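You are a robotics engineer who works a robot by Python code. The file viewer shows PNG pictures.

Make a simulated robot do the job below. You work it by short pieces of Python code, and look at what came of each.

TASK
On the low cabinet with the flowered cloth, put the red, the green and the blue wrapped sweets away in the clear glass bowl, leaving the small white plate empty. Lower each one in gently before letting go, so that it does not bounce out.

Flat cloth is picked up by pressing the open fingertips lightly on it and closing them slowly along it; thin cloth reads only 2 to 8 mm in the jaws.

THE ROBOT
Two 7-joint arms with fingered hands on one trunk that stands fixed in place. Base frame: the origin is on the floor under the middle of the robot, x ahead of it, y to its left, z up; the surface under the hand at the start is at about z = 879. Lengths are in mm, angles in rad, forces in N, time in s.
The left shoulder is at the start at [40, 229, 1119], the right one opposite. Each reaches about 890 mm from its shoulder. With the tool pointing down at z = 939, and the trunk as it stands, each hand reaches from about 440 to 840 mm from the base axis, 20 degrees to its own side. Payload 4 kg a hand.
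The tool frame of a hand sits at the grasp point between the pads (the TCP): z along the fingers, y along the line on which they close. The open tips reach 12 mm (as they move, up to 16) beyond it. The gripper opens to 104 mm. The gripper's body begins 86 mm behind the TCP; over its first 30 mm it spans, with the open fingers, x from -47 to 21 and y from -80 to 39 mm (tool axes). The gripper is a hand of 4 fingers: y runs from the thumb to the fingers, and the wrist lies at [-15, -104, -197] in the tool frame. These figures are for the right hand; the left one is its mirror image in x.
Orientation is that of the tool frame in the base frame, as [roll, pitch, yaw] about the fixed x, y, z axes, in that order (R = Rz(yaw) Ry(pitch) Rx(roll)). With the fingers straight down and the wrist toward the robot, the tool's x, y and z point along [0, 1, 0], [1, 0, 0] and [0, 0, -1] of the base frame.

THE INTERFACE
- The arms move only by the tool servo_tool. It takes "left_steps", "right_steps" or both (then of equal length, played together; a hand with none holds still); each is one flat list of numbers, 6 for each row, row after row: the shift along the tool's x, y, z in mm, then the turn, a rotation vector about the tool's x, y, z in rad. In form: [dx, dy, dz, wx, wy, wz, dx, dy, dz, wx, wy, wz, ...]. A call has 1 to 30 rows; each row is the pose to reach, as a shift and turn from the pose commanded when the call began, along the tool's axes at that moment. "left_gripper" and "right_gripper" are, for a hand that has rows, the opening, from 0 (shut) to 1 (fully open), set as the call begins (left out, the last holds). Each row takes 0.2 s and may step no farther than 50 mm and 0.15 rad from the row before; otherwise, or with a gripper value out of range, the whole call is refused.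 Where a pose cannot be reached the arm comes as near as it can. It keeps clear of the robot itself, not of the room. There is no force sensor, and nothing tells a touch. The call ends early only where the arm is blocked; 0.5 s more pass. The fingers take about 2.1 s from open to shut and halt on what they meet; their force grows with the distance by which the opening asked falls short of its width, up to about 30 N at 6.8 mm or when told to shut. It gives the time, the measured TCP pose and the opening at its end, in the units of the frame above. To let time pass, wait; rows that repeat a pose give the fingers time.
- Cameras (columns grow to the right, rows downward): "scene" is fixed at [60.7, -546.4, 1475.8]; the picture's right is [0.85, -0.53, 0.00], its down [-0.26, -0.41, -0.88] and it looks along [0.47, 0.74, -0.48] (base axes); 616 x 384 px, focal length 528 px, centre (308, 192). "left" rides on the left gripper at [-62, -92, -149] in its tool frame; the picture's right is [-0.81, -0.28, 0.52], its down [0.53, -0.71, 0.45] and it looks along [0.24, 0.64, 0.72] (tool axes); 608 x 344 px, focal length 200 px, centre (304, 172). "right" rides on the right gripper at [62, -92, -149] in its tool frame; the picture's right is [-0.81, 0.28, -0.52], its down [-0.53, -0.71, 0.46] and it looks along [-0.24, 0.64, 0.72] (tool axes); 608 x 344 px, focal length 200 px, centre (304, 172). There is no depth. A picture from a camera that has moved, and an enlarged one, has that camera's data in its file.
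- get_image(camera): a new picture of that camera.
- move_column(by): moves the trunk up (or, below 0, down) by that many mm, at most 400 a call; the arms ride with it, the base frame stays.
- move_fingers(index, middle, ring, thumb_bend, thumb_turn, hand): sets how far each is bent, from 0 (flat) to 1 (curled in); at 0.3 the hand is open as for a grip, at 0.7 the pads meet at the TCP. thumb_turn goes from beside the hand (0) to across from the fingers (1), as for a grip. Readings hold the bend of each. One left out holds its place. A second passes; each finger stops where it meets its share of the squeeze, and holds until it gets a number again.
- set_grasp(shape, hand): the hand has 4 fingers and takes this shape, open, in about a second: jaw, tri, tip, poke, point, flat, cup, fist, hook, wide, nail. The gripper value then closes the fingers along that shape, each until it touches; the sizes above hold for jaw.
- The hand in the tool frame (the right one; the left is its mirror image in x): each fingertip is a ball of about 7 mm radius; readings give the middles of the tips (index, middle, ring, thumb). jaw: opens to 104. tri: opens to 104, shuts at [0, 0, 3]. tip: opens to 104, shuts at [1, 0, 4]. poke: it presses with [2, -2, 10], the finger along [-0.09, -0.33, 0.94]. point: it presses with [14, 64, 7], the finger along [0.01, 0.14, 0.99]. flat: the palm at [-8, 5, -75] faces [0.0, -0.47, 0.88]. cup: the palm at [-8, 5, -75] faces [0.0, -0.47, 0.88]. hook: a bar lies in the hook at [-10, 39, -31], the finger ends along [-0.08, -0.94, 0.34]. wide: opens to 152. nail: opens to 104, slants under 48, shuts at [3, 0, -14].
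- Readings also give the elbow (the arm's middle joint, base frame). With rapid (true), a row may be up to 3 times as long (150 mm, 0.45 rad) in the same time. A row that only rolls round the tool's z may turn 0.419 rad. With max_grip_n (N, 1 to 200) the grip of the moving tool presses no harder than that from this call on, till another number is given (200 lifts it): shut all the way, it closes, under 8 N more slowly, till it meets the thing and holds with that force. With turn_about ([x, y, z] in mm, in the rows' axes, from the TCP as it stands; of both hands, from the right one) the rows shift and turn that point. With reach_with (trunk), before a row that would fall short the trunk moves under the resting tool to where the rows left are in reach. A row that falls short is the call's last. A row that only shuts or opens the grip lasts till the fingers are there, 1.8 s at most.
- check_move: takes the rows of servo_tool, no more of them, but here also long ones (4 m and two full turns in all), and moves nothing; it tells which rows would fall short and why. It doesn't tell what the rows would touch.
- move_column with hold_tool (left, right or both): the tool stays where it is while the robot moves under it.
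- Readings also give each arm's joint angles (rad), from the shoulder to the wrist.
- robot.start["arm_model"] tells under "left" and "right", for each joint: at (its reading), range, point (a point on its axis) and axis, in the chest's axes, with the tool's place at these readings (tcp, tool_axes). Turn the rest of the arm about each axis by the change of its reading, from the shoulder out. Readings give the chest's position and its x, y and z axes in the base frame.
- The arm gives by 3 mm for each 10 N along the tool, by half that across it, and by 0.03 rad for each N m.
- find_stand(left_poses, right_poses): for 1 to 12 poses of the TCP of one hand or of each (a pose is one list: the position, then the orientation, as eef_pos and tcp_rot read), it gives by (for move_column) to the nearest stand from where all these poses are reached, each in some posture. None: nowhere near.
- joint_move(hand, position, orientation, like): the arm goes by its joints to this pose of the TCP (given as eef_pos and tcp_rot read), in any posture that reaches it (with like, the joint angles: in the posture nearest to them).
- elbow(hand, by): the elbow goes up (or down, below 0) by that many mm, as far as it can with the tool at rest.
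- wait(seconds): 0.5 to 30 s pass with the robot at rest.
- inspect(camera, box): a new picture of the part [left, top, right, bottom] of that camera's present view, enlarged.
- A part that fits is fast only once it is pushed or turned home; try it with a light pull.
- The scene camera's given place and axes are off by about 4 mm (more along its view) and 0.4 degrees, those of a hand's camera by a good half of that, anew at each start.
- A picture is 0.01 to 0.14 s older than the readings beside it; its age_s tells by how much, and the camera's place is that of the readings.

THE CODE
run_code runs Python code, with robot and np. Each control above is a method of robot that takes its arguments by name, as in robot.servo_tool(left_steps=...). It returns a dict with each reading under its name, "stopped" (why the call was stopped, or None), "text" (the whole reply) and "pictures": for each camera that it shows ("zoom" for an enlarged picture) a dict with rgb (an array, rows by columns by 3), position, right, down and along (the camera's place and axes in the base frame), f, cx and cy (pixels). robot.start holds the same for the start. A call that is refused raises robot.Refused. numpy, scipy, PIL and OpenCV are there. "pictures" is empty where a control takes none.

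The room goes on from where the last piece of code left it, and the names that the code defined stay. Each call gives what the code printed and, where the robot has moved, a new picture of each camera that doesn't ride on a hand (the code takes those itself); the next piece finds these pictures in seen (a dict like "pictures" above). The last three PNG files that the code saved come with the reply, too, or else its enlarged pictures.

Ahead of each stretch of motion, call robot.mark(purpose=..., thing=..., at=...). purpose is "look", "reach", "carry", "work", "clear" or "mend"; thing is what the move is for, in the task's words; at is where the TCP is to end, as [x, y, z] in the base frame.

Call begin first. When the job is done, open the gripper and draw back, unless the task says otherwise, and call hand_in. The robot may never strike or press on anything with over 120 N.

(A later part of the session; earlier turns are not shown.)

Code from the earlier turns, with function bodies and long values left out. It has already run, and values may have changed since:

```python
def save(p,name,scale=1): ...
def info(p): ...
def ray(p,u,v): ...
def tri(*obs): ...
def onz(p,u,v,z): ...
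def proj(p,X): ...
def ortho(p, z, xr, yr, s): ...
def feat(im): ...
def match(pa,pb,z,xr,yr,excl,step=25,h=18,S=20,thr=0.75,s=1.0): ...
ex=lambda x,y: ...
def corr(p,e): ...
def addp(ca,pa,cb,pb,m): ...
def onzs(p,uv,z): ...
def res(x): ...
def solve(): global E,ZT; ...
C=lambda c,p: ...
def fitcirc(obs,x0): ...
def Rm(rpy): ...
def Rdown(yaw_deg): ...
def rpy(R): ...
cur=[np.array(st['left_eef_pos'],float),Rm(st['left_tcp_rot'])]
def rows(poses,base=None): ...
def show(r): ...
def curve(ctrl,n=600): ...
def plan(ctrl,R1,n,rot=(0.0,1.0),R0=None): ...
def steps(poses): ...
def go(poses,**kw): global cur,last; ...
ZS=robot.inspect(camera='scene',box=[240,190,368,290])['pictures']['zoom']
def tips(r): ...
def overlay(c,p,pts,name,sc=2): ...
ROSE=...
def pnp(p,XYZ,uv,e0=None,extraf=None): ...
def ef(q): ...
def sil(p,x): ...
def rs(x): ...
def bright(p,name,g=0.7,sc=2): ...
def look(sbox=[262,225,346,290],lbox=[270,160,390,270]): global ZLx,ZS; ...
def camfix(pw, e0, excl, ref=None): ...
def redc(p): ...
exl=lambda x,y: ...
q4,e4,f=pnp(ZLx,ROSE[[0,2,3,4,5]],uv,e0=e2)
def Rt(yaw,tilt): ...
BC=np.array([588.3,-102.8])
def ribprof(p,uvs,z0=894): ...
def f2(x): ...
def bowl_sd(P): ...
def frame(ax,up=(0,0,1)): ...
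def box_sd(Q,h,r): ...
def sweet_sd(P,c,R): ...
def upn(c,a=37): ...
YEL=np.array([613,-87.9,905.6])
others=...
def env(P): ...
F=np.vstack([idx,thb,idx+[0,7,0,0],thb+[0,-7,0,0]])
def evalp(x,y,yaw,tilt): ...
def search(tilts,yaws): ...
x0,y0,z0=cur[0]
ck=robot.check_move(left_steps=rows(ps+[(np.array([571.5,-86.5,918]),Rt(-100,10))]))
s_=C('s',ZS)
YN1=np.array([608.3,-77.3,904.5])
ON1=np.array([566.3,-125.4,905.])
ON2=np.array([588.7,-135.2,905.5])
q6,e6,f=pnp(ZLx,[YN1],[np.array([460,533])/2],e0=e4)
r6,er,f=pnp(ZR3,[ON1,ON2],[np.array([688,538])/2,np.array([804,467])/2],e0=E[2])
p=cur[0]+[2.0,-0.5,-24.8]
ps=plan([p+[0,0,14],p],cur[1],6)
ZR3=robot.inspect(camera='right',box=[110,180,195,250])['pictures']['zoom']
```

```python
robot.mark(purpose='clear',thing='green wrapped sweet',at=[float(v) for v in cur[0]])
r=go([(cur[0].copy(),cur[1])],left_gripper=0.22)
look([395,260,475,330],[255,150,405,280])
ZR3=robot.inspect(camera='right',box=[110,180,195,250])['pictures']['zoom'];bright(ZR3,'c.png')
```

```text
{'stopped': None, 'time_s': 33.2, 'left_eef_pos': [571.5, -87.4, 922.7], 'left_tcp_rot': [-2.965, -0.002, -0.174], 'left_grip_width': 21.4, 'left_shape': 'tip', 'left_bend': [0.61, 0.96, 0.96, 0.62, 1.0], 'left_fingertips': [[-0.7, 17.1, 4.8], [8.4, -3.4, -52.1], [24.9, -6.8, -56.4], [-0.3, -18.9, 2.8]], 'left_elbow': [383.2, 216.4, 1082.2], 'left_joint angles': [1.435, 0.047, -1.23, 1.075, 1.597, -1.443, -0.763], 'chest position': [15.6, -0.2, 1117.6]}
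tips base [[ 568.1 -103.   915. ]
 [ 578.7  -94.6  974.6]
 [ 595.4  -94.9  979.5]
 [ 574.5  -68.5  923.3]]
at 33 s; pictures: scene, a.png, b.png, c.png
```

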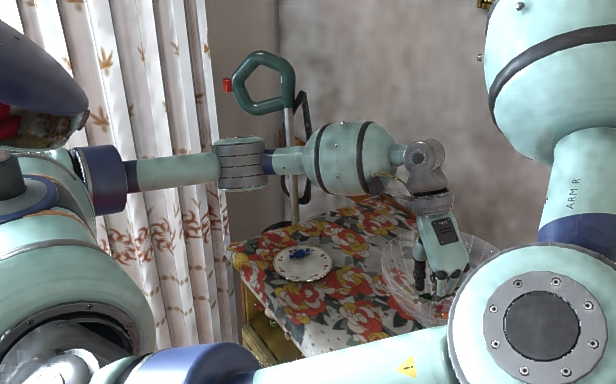

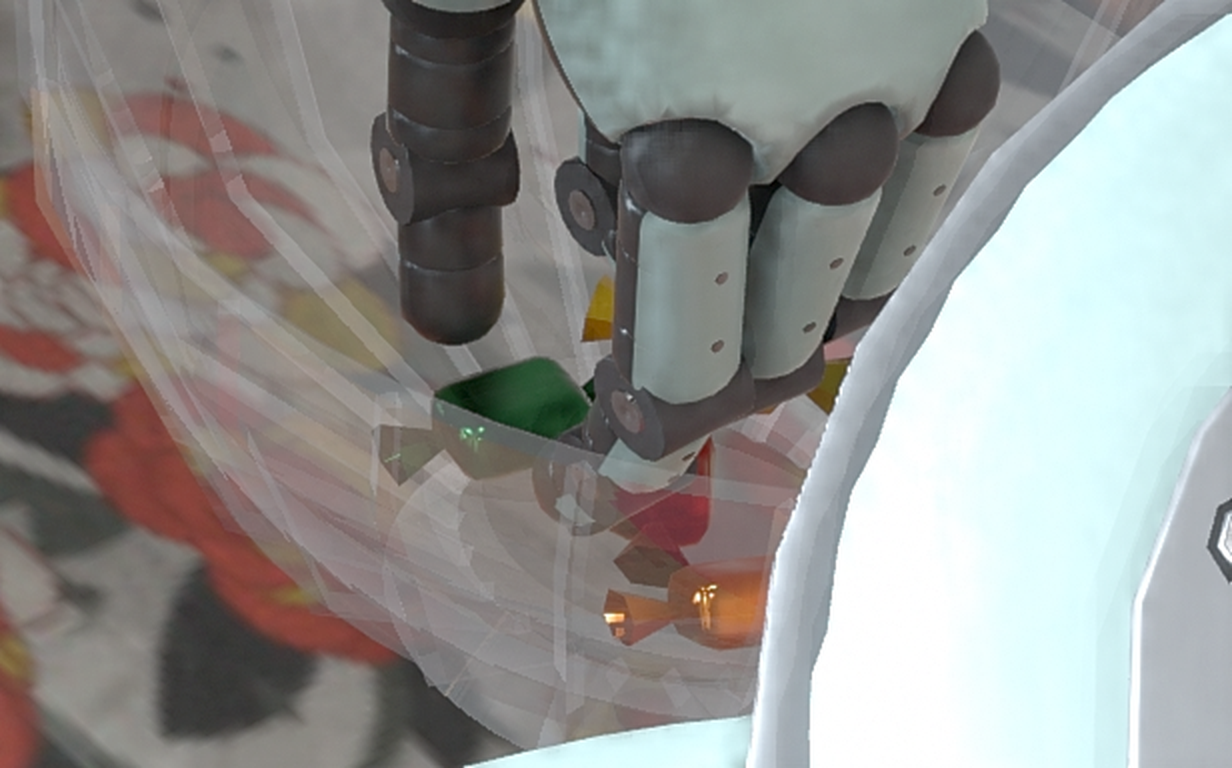

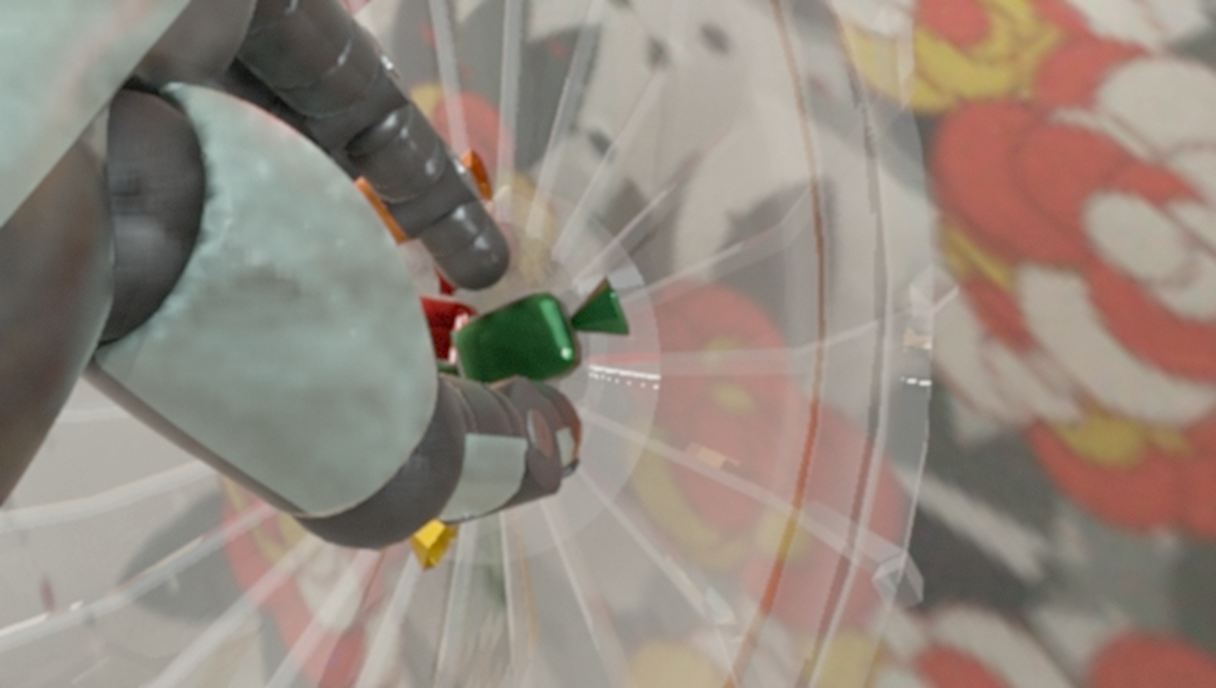

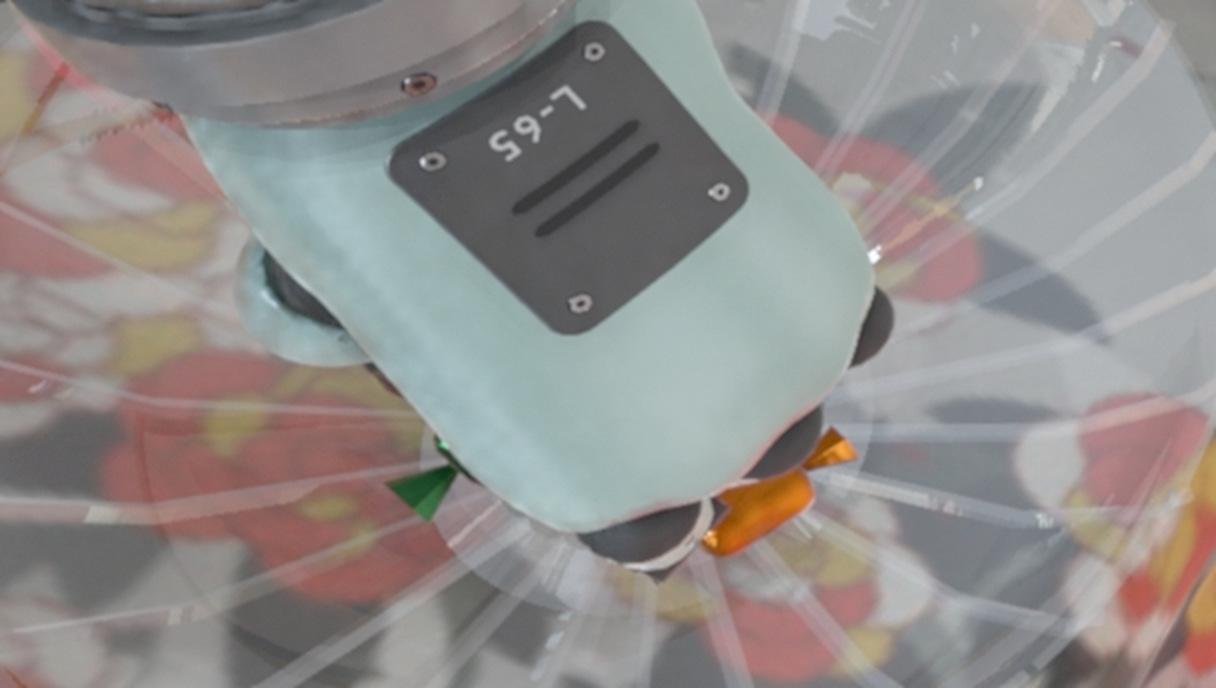

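```python
robot.mark(purpose='reach',thing='blue wrapped sweet',at=[480.9,153.2,897.8])
x0,y0,z0=cur[0]
ps=plan([[x0,y0-3,970],[x0-2,y0,1035],[522,45,1038],[480.9,150,1005],[480.9,153.2,928]],Rt(-90,1),20,rot=(0.2,0.85));print(steps(ps))
for p,R in ps: print(p,round(np.hypot(p[0]-588.5,p[1]+103.5)),end='; ')
r=go(ps)
look([255,210,343,285])
Zb=robot.inspect(camera='scene',box=[400,265,470,330])['pictures']['zoom']
Zr=robot.inspect(camera='right',box=[120,185,195,250])['pictures']['zoom'];bright(Zr,'c.png')
```

```text
(np.float64(29.837925631473823), 0.027024649619684017)
[573.5 -87.2 923.1] 22; [573.5 -87.6 931.4] 22; [573.4 -88.1 944.4] 22; [573.  -88.  961.7] 22; [571.9 -86.  982.4] 24; [ 568.7  -78.5 1004.7] 32; [ 561.9  -60.9 1022.4] 50; [ 552.4  -36.1 1031.1] 76; [ 542.1   -8.9 1033.8] 105; [ 531.5   19.  1033. ] 135; [ 521.    46.7 1029.7] 165; [ 510.6   73.5 1024.4] 193; [ 501.    98.5 1016. ] 220; [ 492.8  119.9 1003.3] 243; [486.9 135.7 986.6] 260; [483.3 145.4 968.5] 270; [481.7 150.3 952. ] 275; [481.1 152.4 939.1] 277; [480.9 153.1 930.9] 278; [480.9 153.2 928. ] 278; {'stopped': None, 'time_s': 37.5, 'left_eef_pos': [479.1, 152.0, 929.2], 'left_tcp_rot': [-3.123, 0.002, -0.004], 'left_grip_width': 23.5, 'left_shape': 'tip', 'left_bend': [0.61, 0.93, 0.95, 0.62, 1.0], 'left_fingertips': [[-0.2, 19.0, 5.1], [8.5, -4.2, -47.3], [24.9, -6.8, -56.4], [-0.3, -18.9, 2.8]], 'left_elbow': [273.0, 474.3, 1043.2], 'left_joint angles': [1.194, 0.866, -1.023, 1.876, 1.773, -1.37, -0.641], 'chest position': [14.5, 0.4, 1117.6]}
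tips base [[478.8 133.1 923.7]
 [487.7 155.3 976.6]
 [504.1 157.7 985.7]
 [478.9 170.9 926.8]]
at 38 s; pictures: scene, a.png, b.png, c.png
```

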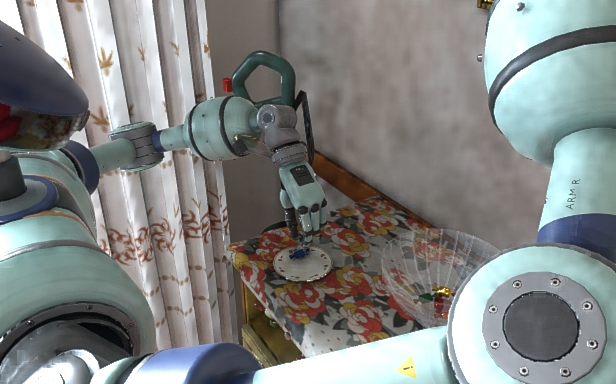

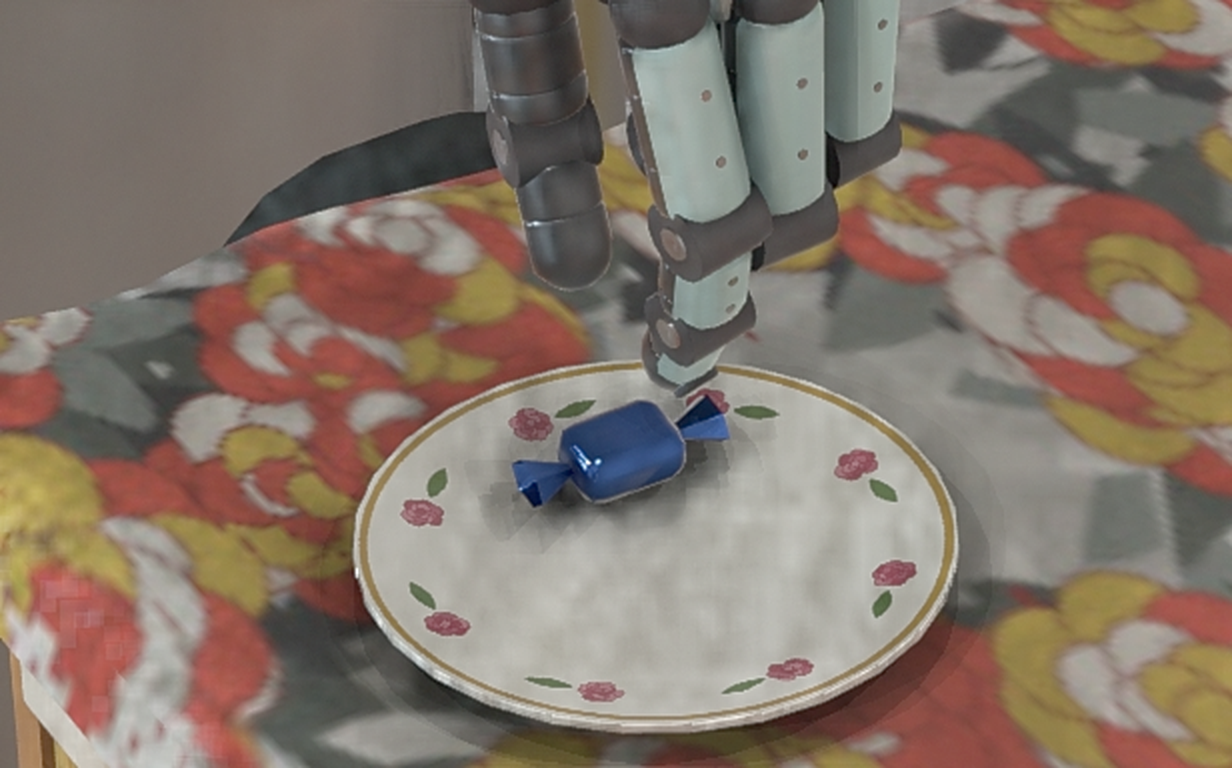

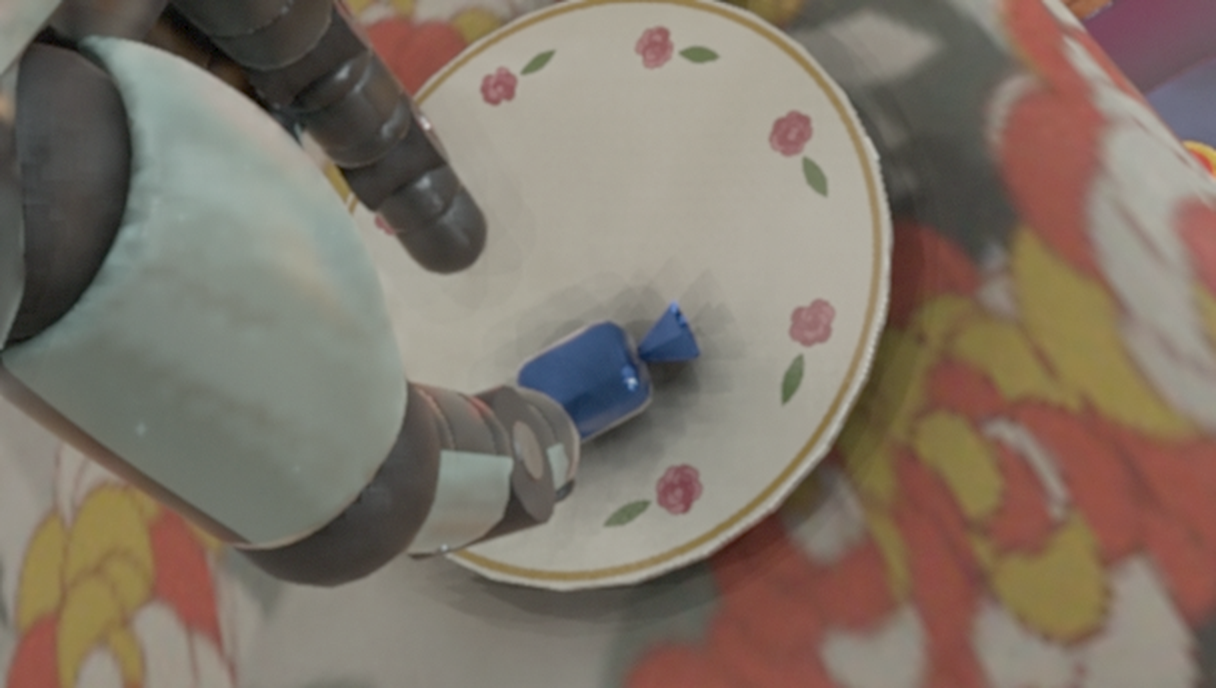

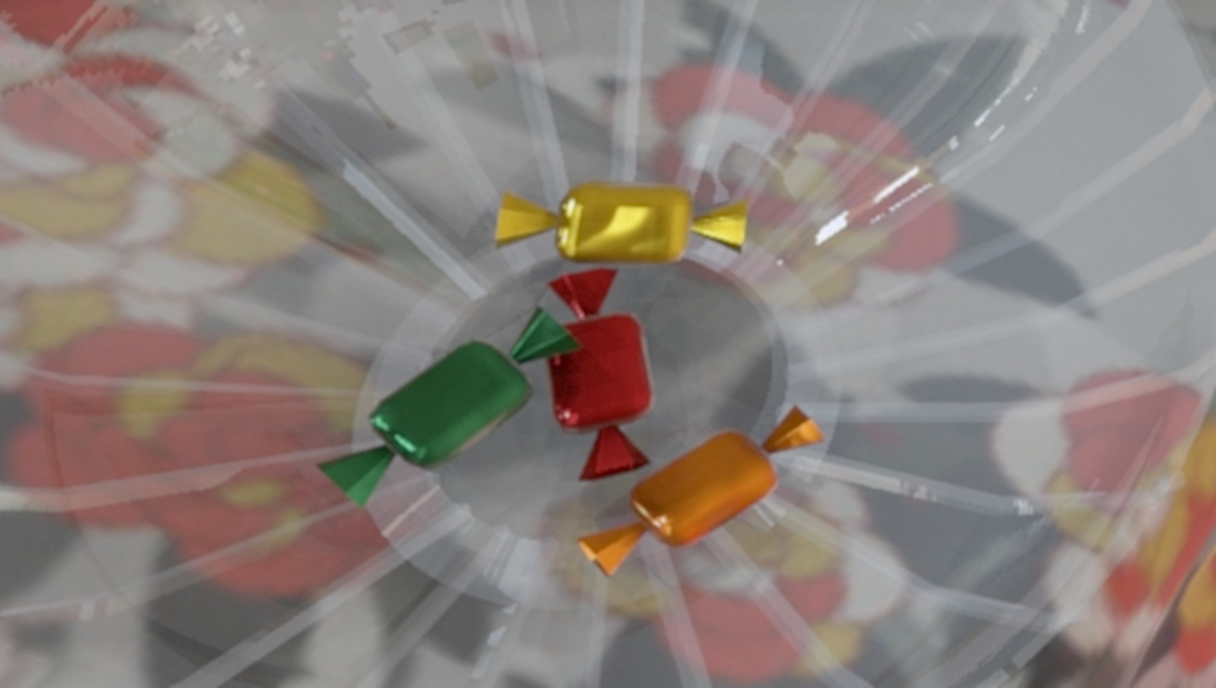

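```python
s_=C('s',ZS)
print([proj(s_,k)*2 for k in ROSE[0:7]])
uv=np.array([(498,86),(654,47),(791,133),(812,322),(679,489)])/2
q7,e7,f=pnp(ZLx,ROSE[[2,3,4,5,6]],uv,e0=e4);print(e7[:3],f[:10])
print('index',*tri((q7,444/2,230/2),(s_,681/2,353/2)))
print('thumb',*tri((q7,526/2,440/2),(s_,569/2,247/2)))
print('blue',*tri((q7,583/2,382/2),(s_,622/2,451/2)))
print('blue neck',*tri((q7,642/2,351/2),(s_,570/2,471/2)))
bright(Zb,'a.png')
```

```text
[array([858.1, 463.4]), array([894.4, 573.2]), array([789. , 668.9]), array([599. , 689.5]), array([446.4, 620.2]), array([424. , 508.4]), array([534.1, 421.7])]
[-2.  -1.8  0.3] [ 0.2 -0.3  0.4 -0.5  0.   0.2 -0.3  0.8 -0.2 -0.2]
index [477.2 131.5 923.8] [0.1, 0.1]
thumb [476.2 169.3 925.6] [0.1, 0.1]
blue [475.8 150.2 891.5] [0.1, 0.1]
blue neck [464.6 150.4 891.1] [0.0, 0.0]
at 38 s; pictures: a.png
```

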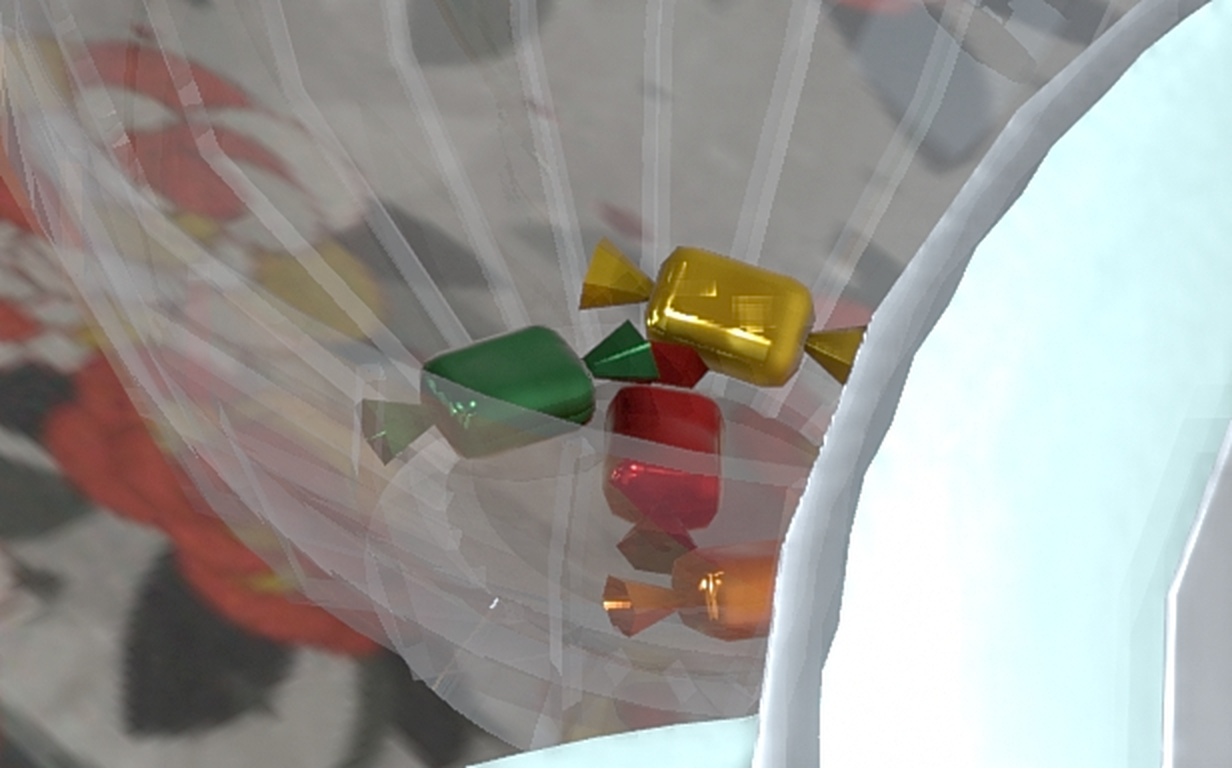

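```python
p=cur[0]+[-0.3,-0.1,-28.9]
ps=plan([p+[0,0,15],p],cur[1],5)
r=go(ps)
ZSa=robot.inspect(camera='scene',box=[255,220,343,290])['pictures']['zoom'];bright(ZSa,'c.png')
r=go([(p,cur[1])]*5,left_gripper=0.0,max_grip_n=5)
look([255,220,343,290])
```

```text
{'stopped': None, 'time_s': 39.0, 'left_eef_pos': [478.8, 152.6, 901.4], 'left_tcp_rot': [-3.122, 0.0, -0.004], 'left_grip_width': 23.4, 'left_shape': 'tip', 'left_bend': [0.61, 0.93, 0.95, 0.62, 1.0], 'left_fingertips': [[-0.2, 19.0, 5.1], [8.5, -4.2, -47.3], [24.9, -6.8, -56.4], [-0.3, -18.9, 2.8]], 'left_elbow': [269.4, 475.7, 1032.2], 'left_joint angles': [1.14, 0.871, -1.037, 1.874, 1.737, -1.33, -0.672], 'chest position': [14.3, 0.3, 1117.7]}
tips base [[478.5 133.7 895.9]
 [487.3 155.8 948.8]
 [503.7 158.2 957.9]
 [478.6 171.6 899. ]]
{'stopped': None, 'time_s': 40.8, 'left_eef_pos': [478.8, 152.7, 901.1], 'left_tcp_rot': [-3.123, 0.002, -0.004], 'left_grip_width': 9.0, 'left_shape': 'tip', 'left_bend': [0.64, 0.98, 1.0, 0.66, 1.0], 'left_fingertips': [[-1.0, 12.3, 5.3], [8.7, -2.5, -54.5], [25.0, -6.6, -64.0], [-0.4, -13.4, 3.1]], 'left_elbow': [264.1, 477.0, 1028.5], 'left_joint angles': [1.138, 0.871, -1.037, 1.874, 1.738, -1.33, -0.672], 'chest position': [14.3, 0.3, 1117.7]}
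tips base [[477.7 140.5 895.6]
 [487.6 154.2 955.6]
 [503.9 158.  965.2]
 [478.4 166.2 898.3]]
at 41 s; pictures: scene, c.png, a.png, b.png
```

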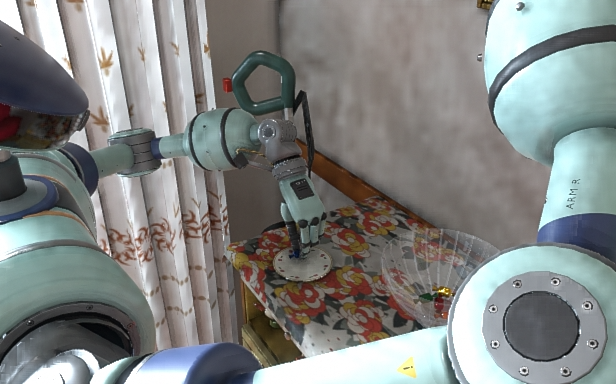

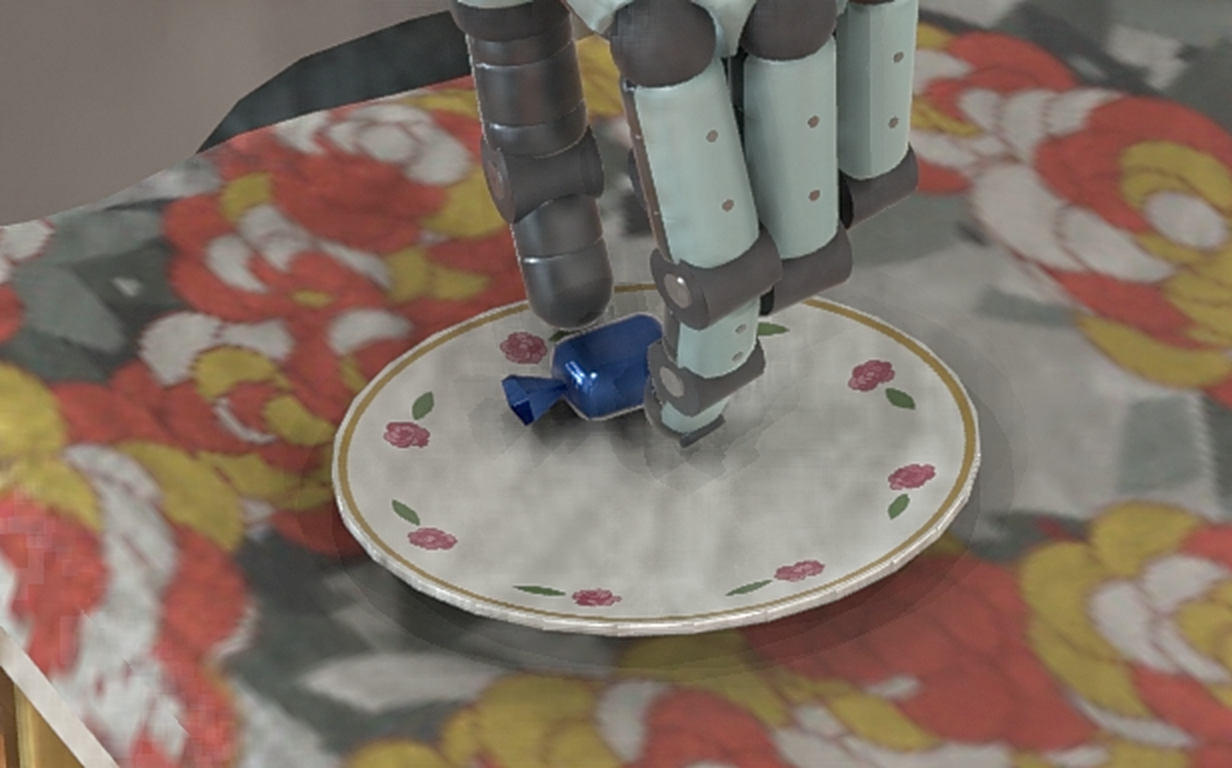

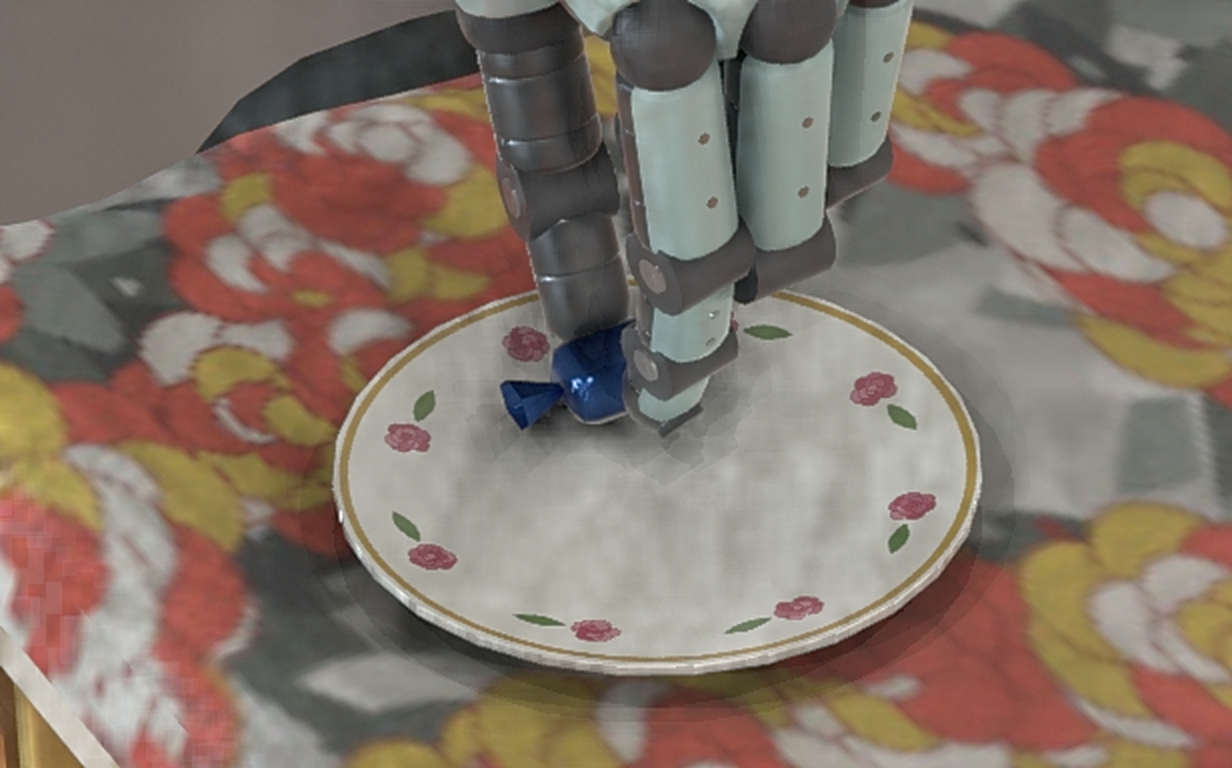

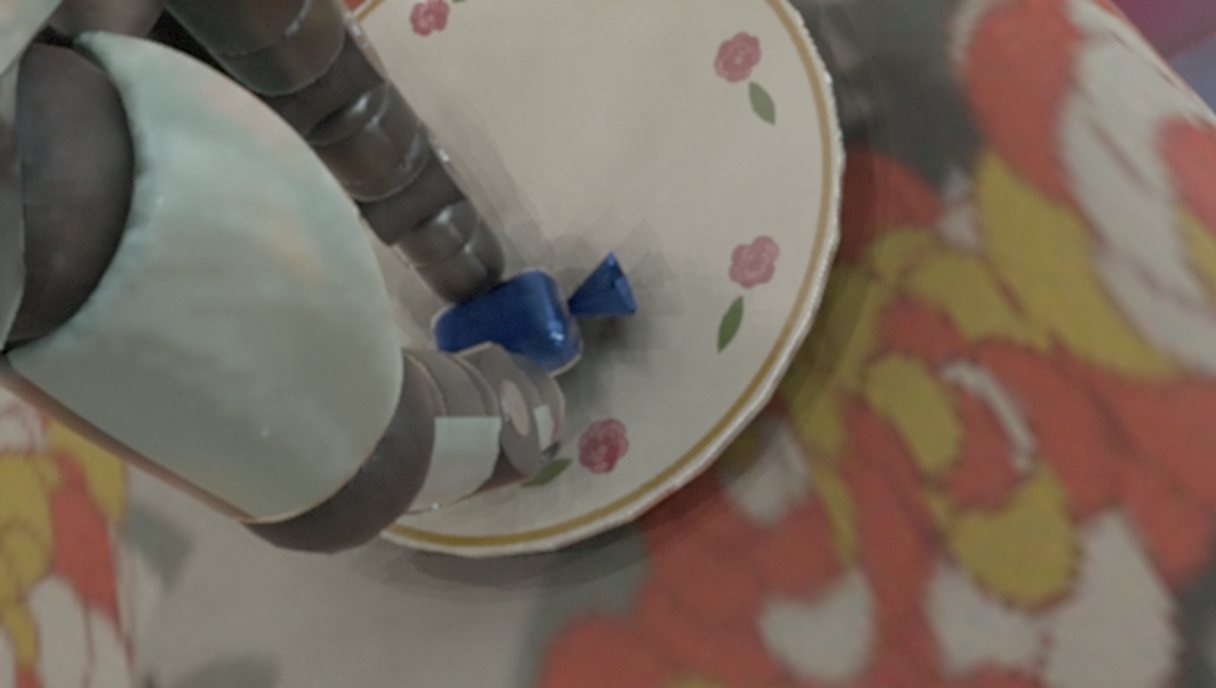

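```python
robot.mark(purpose='carry',thing='blue wrapped sweet',at=[603,-106,920])
p=cur[0].copy()
r=go([(p+[0,0,d],cur[1]) for d in (3,9,17,26,34,40)])
look([255,205,347,285])
sb=C('s',Zb)
rb,er,f=pnp(Zr,[ON1,ON2,YN1],[np.array([641,524])/2,np.array([769,448])/2,np.array([560,222])/2],e0=E[2]);print(f[:6])
G1=tri((sb,434/2,418/2),(rb,392/2,450/2));G2=tri((sb,588/2,367/2),(rb,514/2,357/2));print(G1,G2)
RB=tri((sb,663/2,458/2),(rb,600/2,372/2));print(RB)
others=others[:2]+[(RB[0],frame((1,1,0))),((G1[0]+G2[0])/2,frame(G2[0]-G1[0]))]
def search(tilts,yaws):
    for yaw in yaws:
        for tilt in tilts:
            allr=[]
            for x in np.arange(543,636,3.):
                for y in np.arange(-148,-55,3.):
                    if np.hypot(x-BC[0],y-BC[1])>44:continue
                    z,zz=evalp(x,y,yaw,tilt);allr.append((float(z),float(zz),float(x),float(y)))
            print(yaw,tilt,sorted(allr)[:3])
search((-10,0,10),(-105,-90,-70,-45,-20))
```

```text
{'stopped': None, 'time_s': 42.4, 'left_eef_pos': [477.3, 153.7, 942.3], 'left_tcp_rot': [-3.123, 0.002, -0.004], 'left_grip_width': 8.6, 'left_shape': 'tip', 'left_bend': [0.64, 0.99, 1.0, 0.66, 1.0], 'left_fingertips': [[-1.0, 12.3, 5.3], [9.0, -2.7, -56.6], [25.0, -6.4, -63.6], [-0.4, -13.4, 3.1]], 'left_elbow': [275.6, 474.6, 1047.8], 'left_joint angles': [1.206, 0.86, -1.002, 1.878, 1.782, -1.395, -0.621], 'chest position': [14.4, 0.4, 1117.7]}
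tips base [[ 476.2  141.5  936.8]
 [ 486.4  155.3  998.9]
 [ 502.4  158.8 1006. ]
 [ 476.9  167.2  939.5]]
[-0.2  1.7  2.4 -1.9 -0.9  0. ]
(array([560. , -84.5, 909.6]), [0.5, 0.5]) (array([582. , -90.4, 912.9]), [0.9, 0.9])
(array([ 588.1, -101.2,  901.6]), [0.3, 0.3])
-105 -10 [(915.5, 910.5, 600.0, -127.0), (916.0, 913.5, 597.0, -127.0), (916.5, 909.0, 600.0, -124.0)]
-105 0 [(916.0, 910.0, 597.0, -121.0), (916.0, 910.5, 597.0, -118.0), (916.5, 912.0, 597.0, -115.0)]
-105 10 [(916.5, 911.5, 603.0, -109.0), (916.5, 912.5, 600.0, -109.0), (916.5, 913.5, 612.0, -112.0)]
-90 -10 [(917.5, 907.0, 600.0, -118.0), (917.5, 910.5, 600.0, -115.0), (917.5, 913.0, 603.0, -127.0)]
-90 0 [(914.0, 913.5, 600.0, -106.0), (915.0, 907.0, 600.0, -118.0), (915.0, 913.0, 600.0, -109.0)]
-90 10 [(913.5, 913.0, 600.0, -106.0), (914.0, 913.5, 603.0, -109.0), (914.5, 913.0, 606.0, -109.0)]
-70 -10 [(916.0, 915.5, 564.0, -121.0), (917.5, 913.5, 609.0, -115.0), (917.5, 916.0, 561.0, -118.0)]
-70 0 [(915.0, 914.5, 606.0, -112.0), (915.0, 914.5, 609.0, -109.0), (916.0, 913.5, 609.0, -112.0)]
-70 10 [(915.0, 914.5, 606.0, -106.0), (916.0, 915.5, 603.0, -100.0), (916.0, 915.5, 606.0, -103.0)]
-45 -10 [(916.5, 915.0, 570.0, -115.0), (916.5, 916.0, 579.0, -118.0), (916.5, 916.0, 588.0, -121.0)]
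-45 0 [(916.0, 915.5, 582.0, -118.0), (916.0, 915.5, 591.0, -124.0), (916.0, 915.5, 597.0, -121.0)]
-45 10 [(916.5, 916.0, 585.0, -118.0), (917.0, 916.5, 588.0, -121.0), (917.5, 915.0, 597.0, -118.0)]
-20 -10 [(915.5, 913.5, 603.0, -124.0), (916.0, 914.0, 591.0, -112.0), (916.0, 915.5, 582.0, -118.0)]
-20 0 [(913.5, 913.0, 591.0, -112.0), (913.5, 913.0, 597.0, -118.0), (914.5, 910.5, 600.0, -115.0)]
-20 10 [(913.0, 912.5, 591.0, -112.0), (913.0, 912.5, 594.0, -112.0), (913.5, 912.0, 597.0, -112.0)]
at 42 s; pictures: scene, a.png, b.png
```

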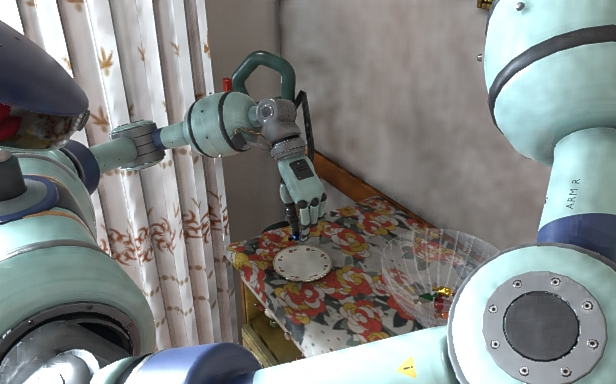

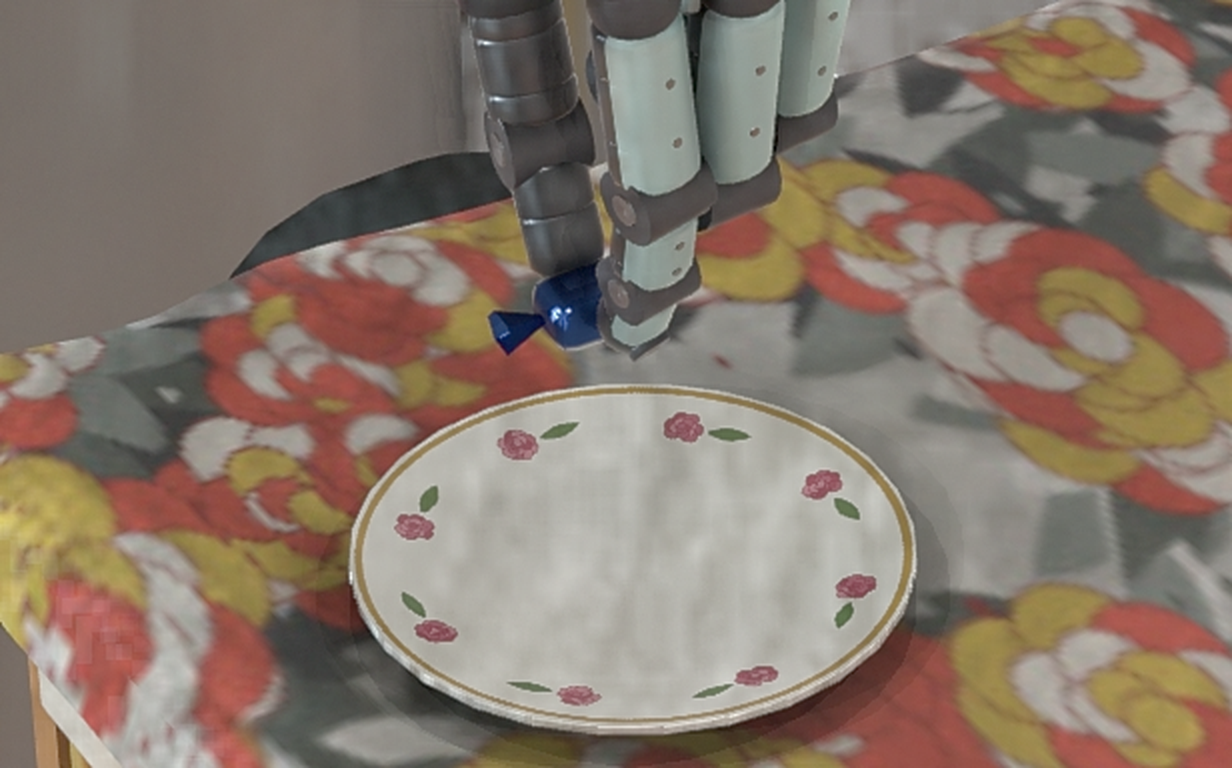

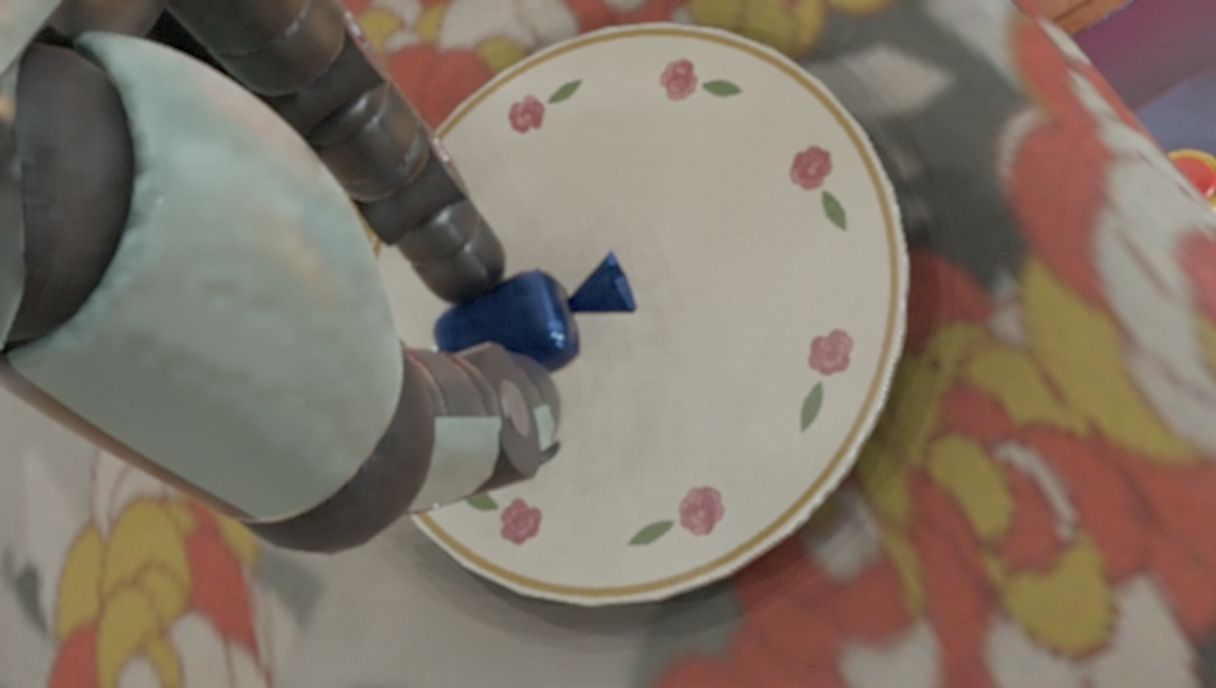

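```python
allr=[]
for yaw in (-100,-95,-90,-85):
    for tilt in (-3,0,3,6):
        for x in np.arange(597,608,1.5):
            for y in np.arange(-121,-112,1.5):
                z,zz=evalp(x,y,yaw,tilt)
                if zz<=909:allr.append((float(z),float(zz),float(x),float(y),yaw,tilt))
print(sorted(allr)[:8])
z,zz,bx,by,yaw,tilt=sorted(allr)[0]
tgt=np.array([bx+6.5,by+3,z+7.3]);print(tgt)
robot.mark(purpose='carry',thing='blue wrapped sweet',at=[float(v) for v in tgt])
x0,y0,z0=cur[0]
ps=plan([[x0+2,y0-5,995],[540,30,1038],[tgt[0]-2,tgt[1]+4,1040],[tgt[0],tgt[1],947]],Rt(yaw,tilt),21,rot=(0.15,0.85));print(steps(ps))
for p,R in ps: print(p,round(np.hypot(p[0]-588.5,p[1]+103.5)),end='; ')
ck=robot.check_move(left_steps=rows(ps+[(tgt,Rt(yaw,tilt))]));print(ck['text'])
if 'every row is in reach' in ck['text']:
    r=go(ps)
    look([400,250,480,330],[255,150,405,280])
    ZR3=robot.inspect(camera='right',box=[120,180,205,250])['pictures']['zoom'];bright(ZR3,'c.png')
```

```text
[(914.0, 908.0, 601.5, -115.0, -85, 0), (914.0, 908.0, 603.0, -115.0, -85, 0), (914.0, 908.5, 601.5, -115.0, -90, 3), (914.5, 905.5, 601.5, -116.5, -85, 0), (914.5, 906.0, 603.0, -116.5, -85, 0), (914.5, 907.5, 601.5, -116.5, -90, 0), (914.5, 908.0, 601.5, -115.0, -85, 3), (914.5, 908.5, 600.0, -116.5, -90, 0)]
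[ 608.  -112.   921.3]
(np.float64(27.35404940558693), 0.009066970845162727)
[480.7 152.8 941.6] 278; [481.2 151.6 948.7] 277; [482.8 148.4 959.6] 273; [486.  141.5 972.7] 266; [491.4 130.2 986.1] 253; [499.  114.5 998.1] 236; [ 508.1   95.5 1008.1] 215; [ 518.5   74.1 1016.2] 191; [ 529.6   51.  1022.5] 165; [ 541.2   27.  1027.4] 139; [ 552.9    2.6 1031.1] 112; [ 564.7  -21.8 1032.9] 85; [ 576.   -45.5 1031.7] 59; [ 586.6  -67.5 1025.9] 36; [ 595.4  -85.9 1014.6] 19; [601.6 -98.7 999.1] 14; [ 605.1 -106.1  982.7] 17; [ 606.9 -109.7  968.1] 19; [ 607.7 -111.3  956.7] 21; [ 607.9 -111.9  949.5] 21; [ 608. -112.  947.] 21; every row is in reach
left fingertips at the last pose, as now bent (base frame): [[606.0, -125.0, 917.0], [615.0, -108.0, 979.0], [631.0, -104.0, 986.0], [605.0, -99.0, 919.0]]
{'stopped': None, 'time_s': 47.0, 'left_eef_pos': [606.0, -113.4, 947.0], 'left_tcp_rot': [-3.139, -0.004, 0.087], 'left_grip_width': 8.1, 'left_shape': 'tip', 'left_bend': [0.64, 0.99, 1.0, 0.66, 1.0], 'left_fingertips': [[-1.0, 12.3, 5.3], [9.0, -2.7, -56.6], [26.2, -4.7, -64.3], [-1.2, -12.9, 3.2]], 'left_elbow': [383.5, 214.0, 1079.1], 'left_joint angles': [1.415, 0.044, -1.145, 1.031, 1.548, -1.286, -0.586], 'chest position': [15.1, -0.8, 1121.4]}
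tips base [[ 606.1 -125.7  941.7]
 [ 614.5 -110.1 1003.6]
 [ 631.5 -106.6 1011.4]
 [ 603.7 -100.6  943.8]]
at 47 s; pictures: scene, a.png, b.png, c.png
```

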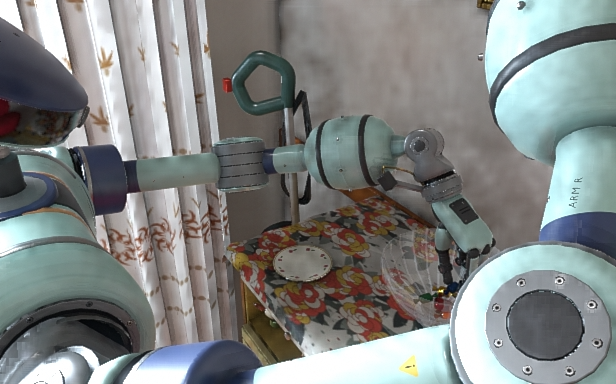

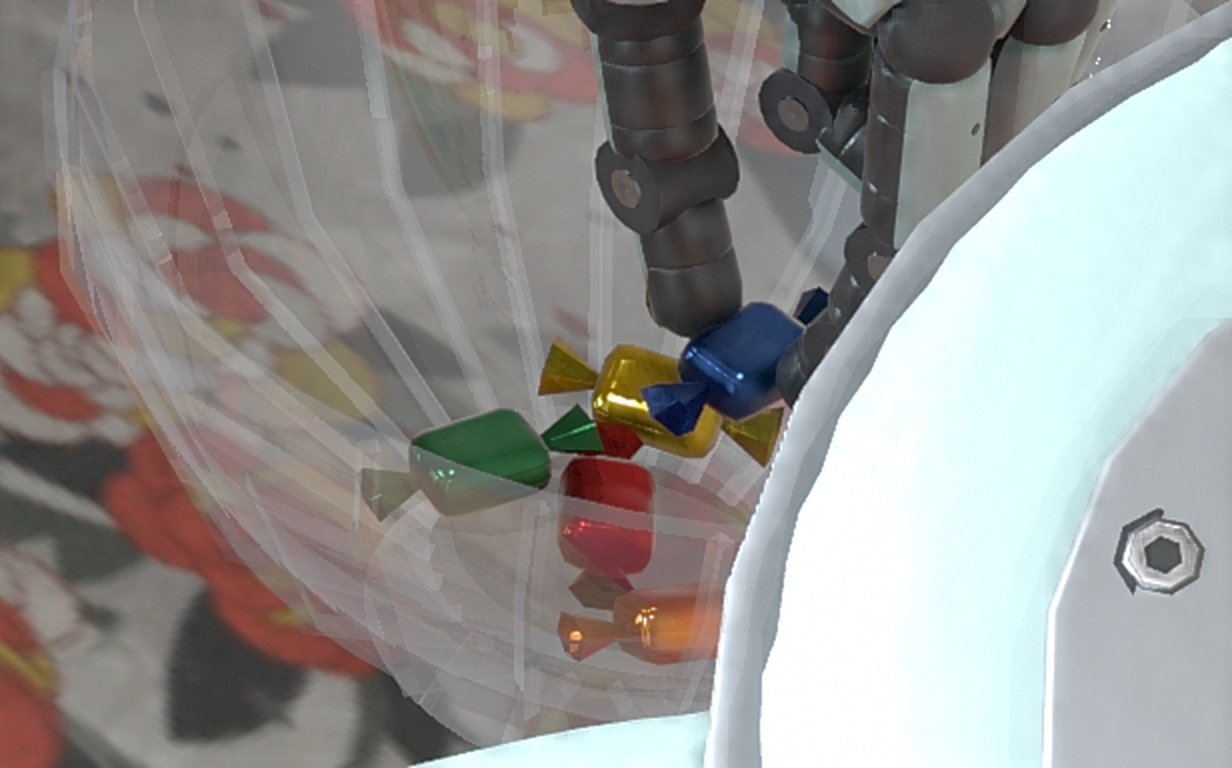

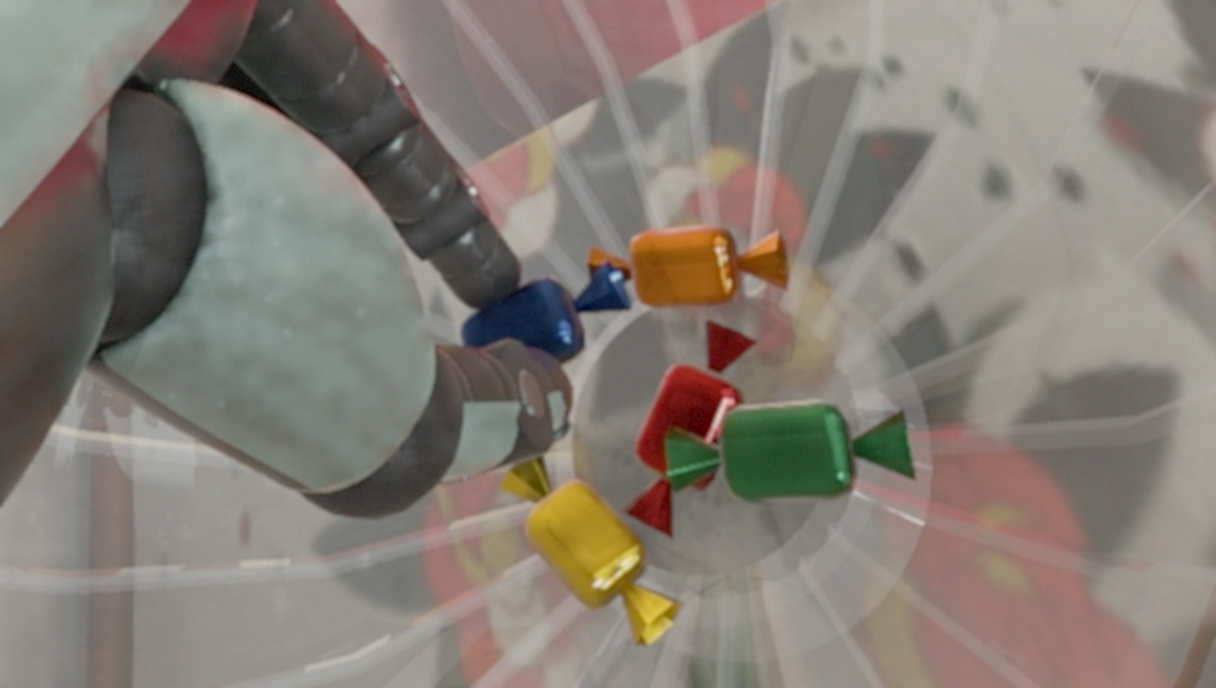

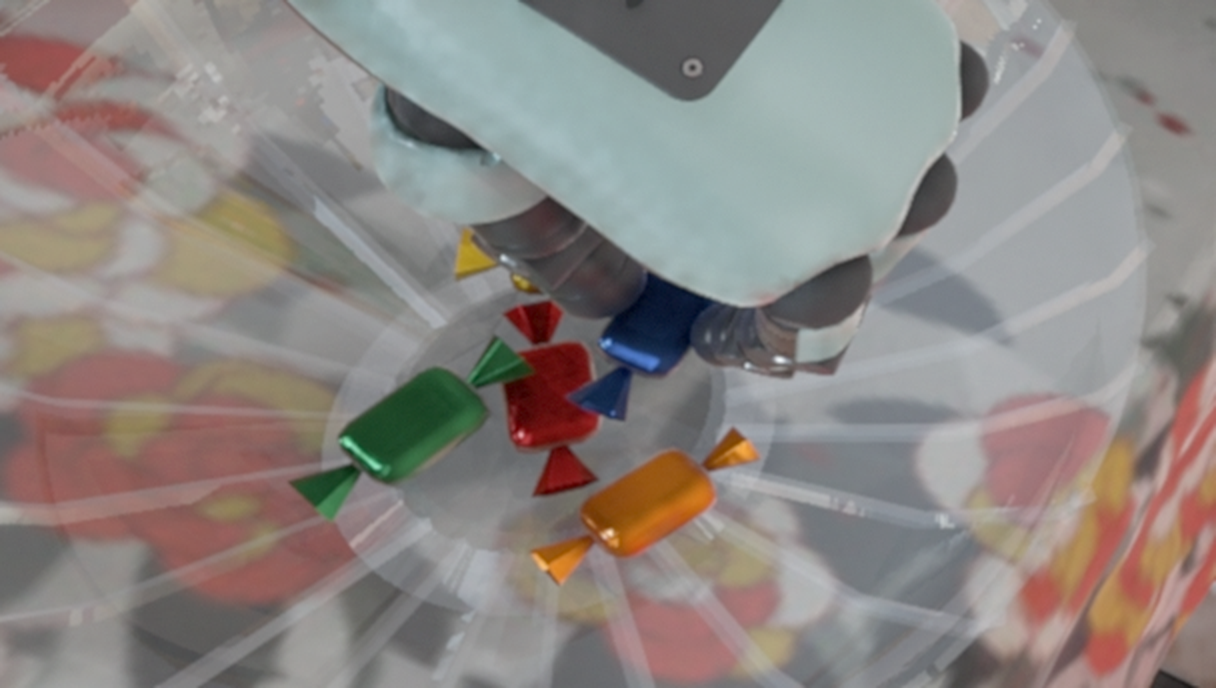

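```python
s_=C('s',ZS);YN2=np.array([617.7,-98.4,906.7])
q8,e8,f=pnp(ZLx,[YN1,ON1,ON2,YN2],np.array([(624,591),(738,264),(630,270),(546,498)])/2,e0=e6);print(e8[:3],f[:8])
r8,er,f=pnp(ZR3,[ON1,ON2],[np.array([591,538])/2,np.array([707,467])/2],e0=E[2]);print(er[:3],f[:4])
print('neck',*tri((q8,578/2,304/2),(s_,703/2,388/2),(r8,627/2,369/2)))
print('blue',*tri((q8,523/2,327/2),(s_,745/2,360/2)))
print('index',*tri((q8,483/2,273/2),(r8,727/2,336/2)))
print('thumb',*tri((q8,530/2,382/2),(s_,695/2,292/2),(r8,604/2,280/2)))
print('red',*tri((q8,688/2,425/2),(s_,607/2,516/2),(r8,552/2,395/2)))
for k in (912,914,916):
    print(k,[round(float((env(np.array([602,-116.5,k])+f_[:3]@Rt(-85,0).T)-f_[3])),1) for f_ in F])
```

```text
[ 1.8 -3.   1. ] [ 0.8  0.4  0.5  0.4 -4.9  0.2 -0.2 -3.2]
[-0.7  0.3 -1.3] [-1.5  1.7  2.9 -1.8]
neck [ 590.  -115.3  938. ] [1.0, 0.5, 0.6]
blue [ 599.8 -115.1  939.5] [0.3, 0.3]
index [ 603.1 -126.6  942.6] [0.1, 0.1]
thumb [ 600.3 -102.5  944.8] [1.7, 0.3, 1.4]
red [ 588.1 -101.4  901.8] [0.4, 0.3, 0.4]
912 [4.5, 3.1, 2.3, 7.5, 6.3, 12.8, 2.1, 3.1, -1.0, 10.5, 5.6, 2.5, -0.7, 0.7, 3.4, 3.1, 8.7, 1.4, 1.1, 2.0, 9.8, 3.6]
914 [6.0, 4.7, 3.4, 9.1, 7.8, 14.4, 3.9, 3.8, 1.0, 12.3, 6.7, 4.1, 0.9, 2.3, 5.0, 4.7, 10.3, 2.8, 2.2, 3.3, 11.5, 4.9]
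916 [7.5, 6.3, 4.7, 10.7, 9.4, 16.0, 5.7, 4.8, 2.9, 14.0, 8.0, 5.7, 2.5, 3.9, 6.6, 6.3, 11.9, 3.3, 3.6, 4.0, 13.3, 6.3]
at 47 s; pictures: none, as the robot has not moved
```

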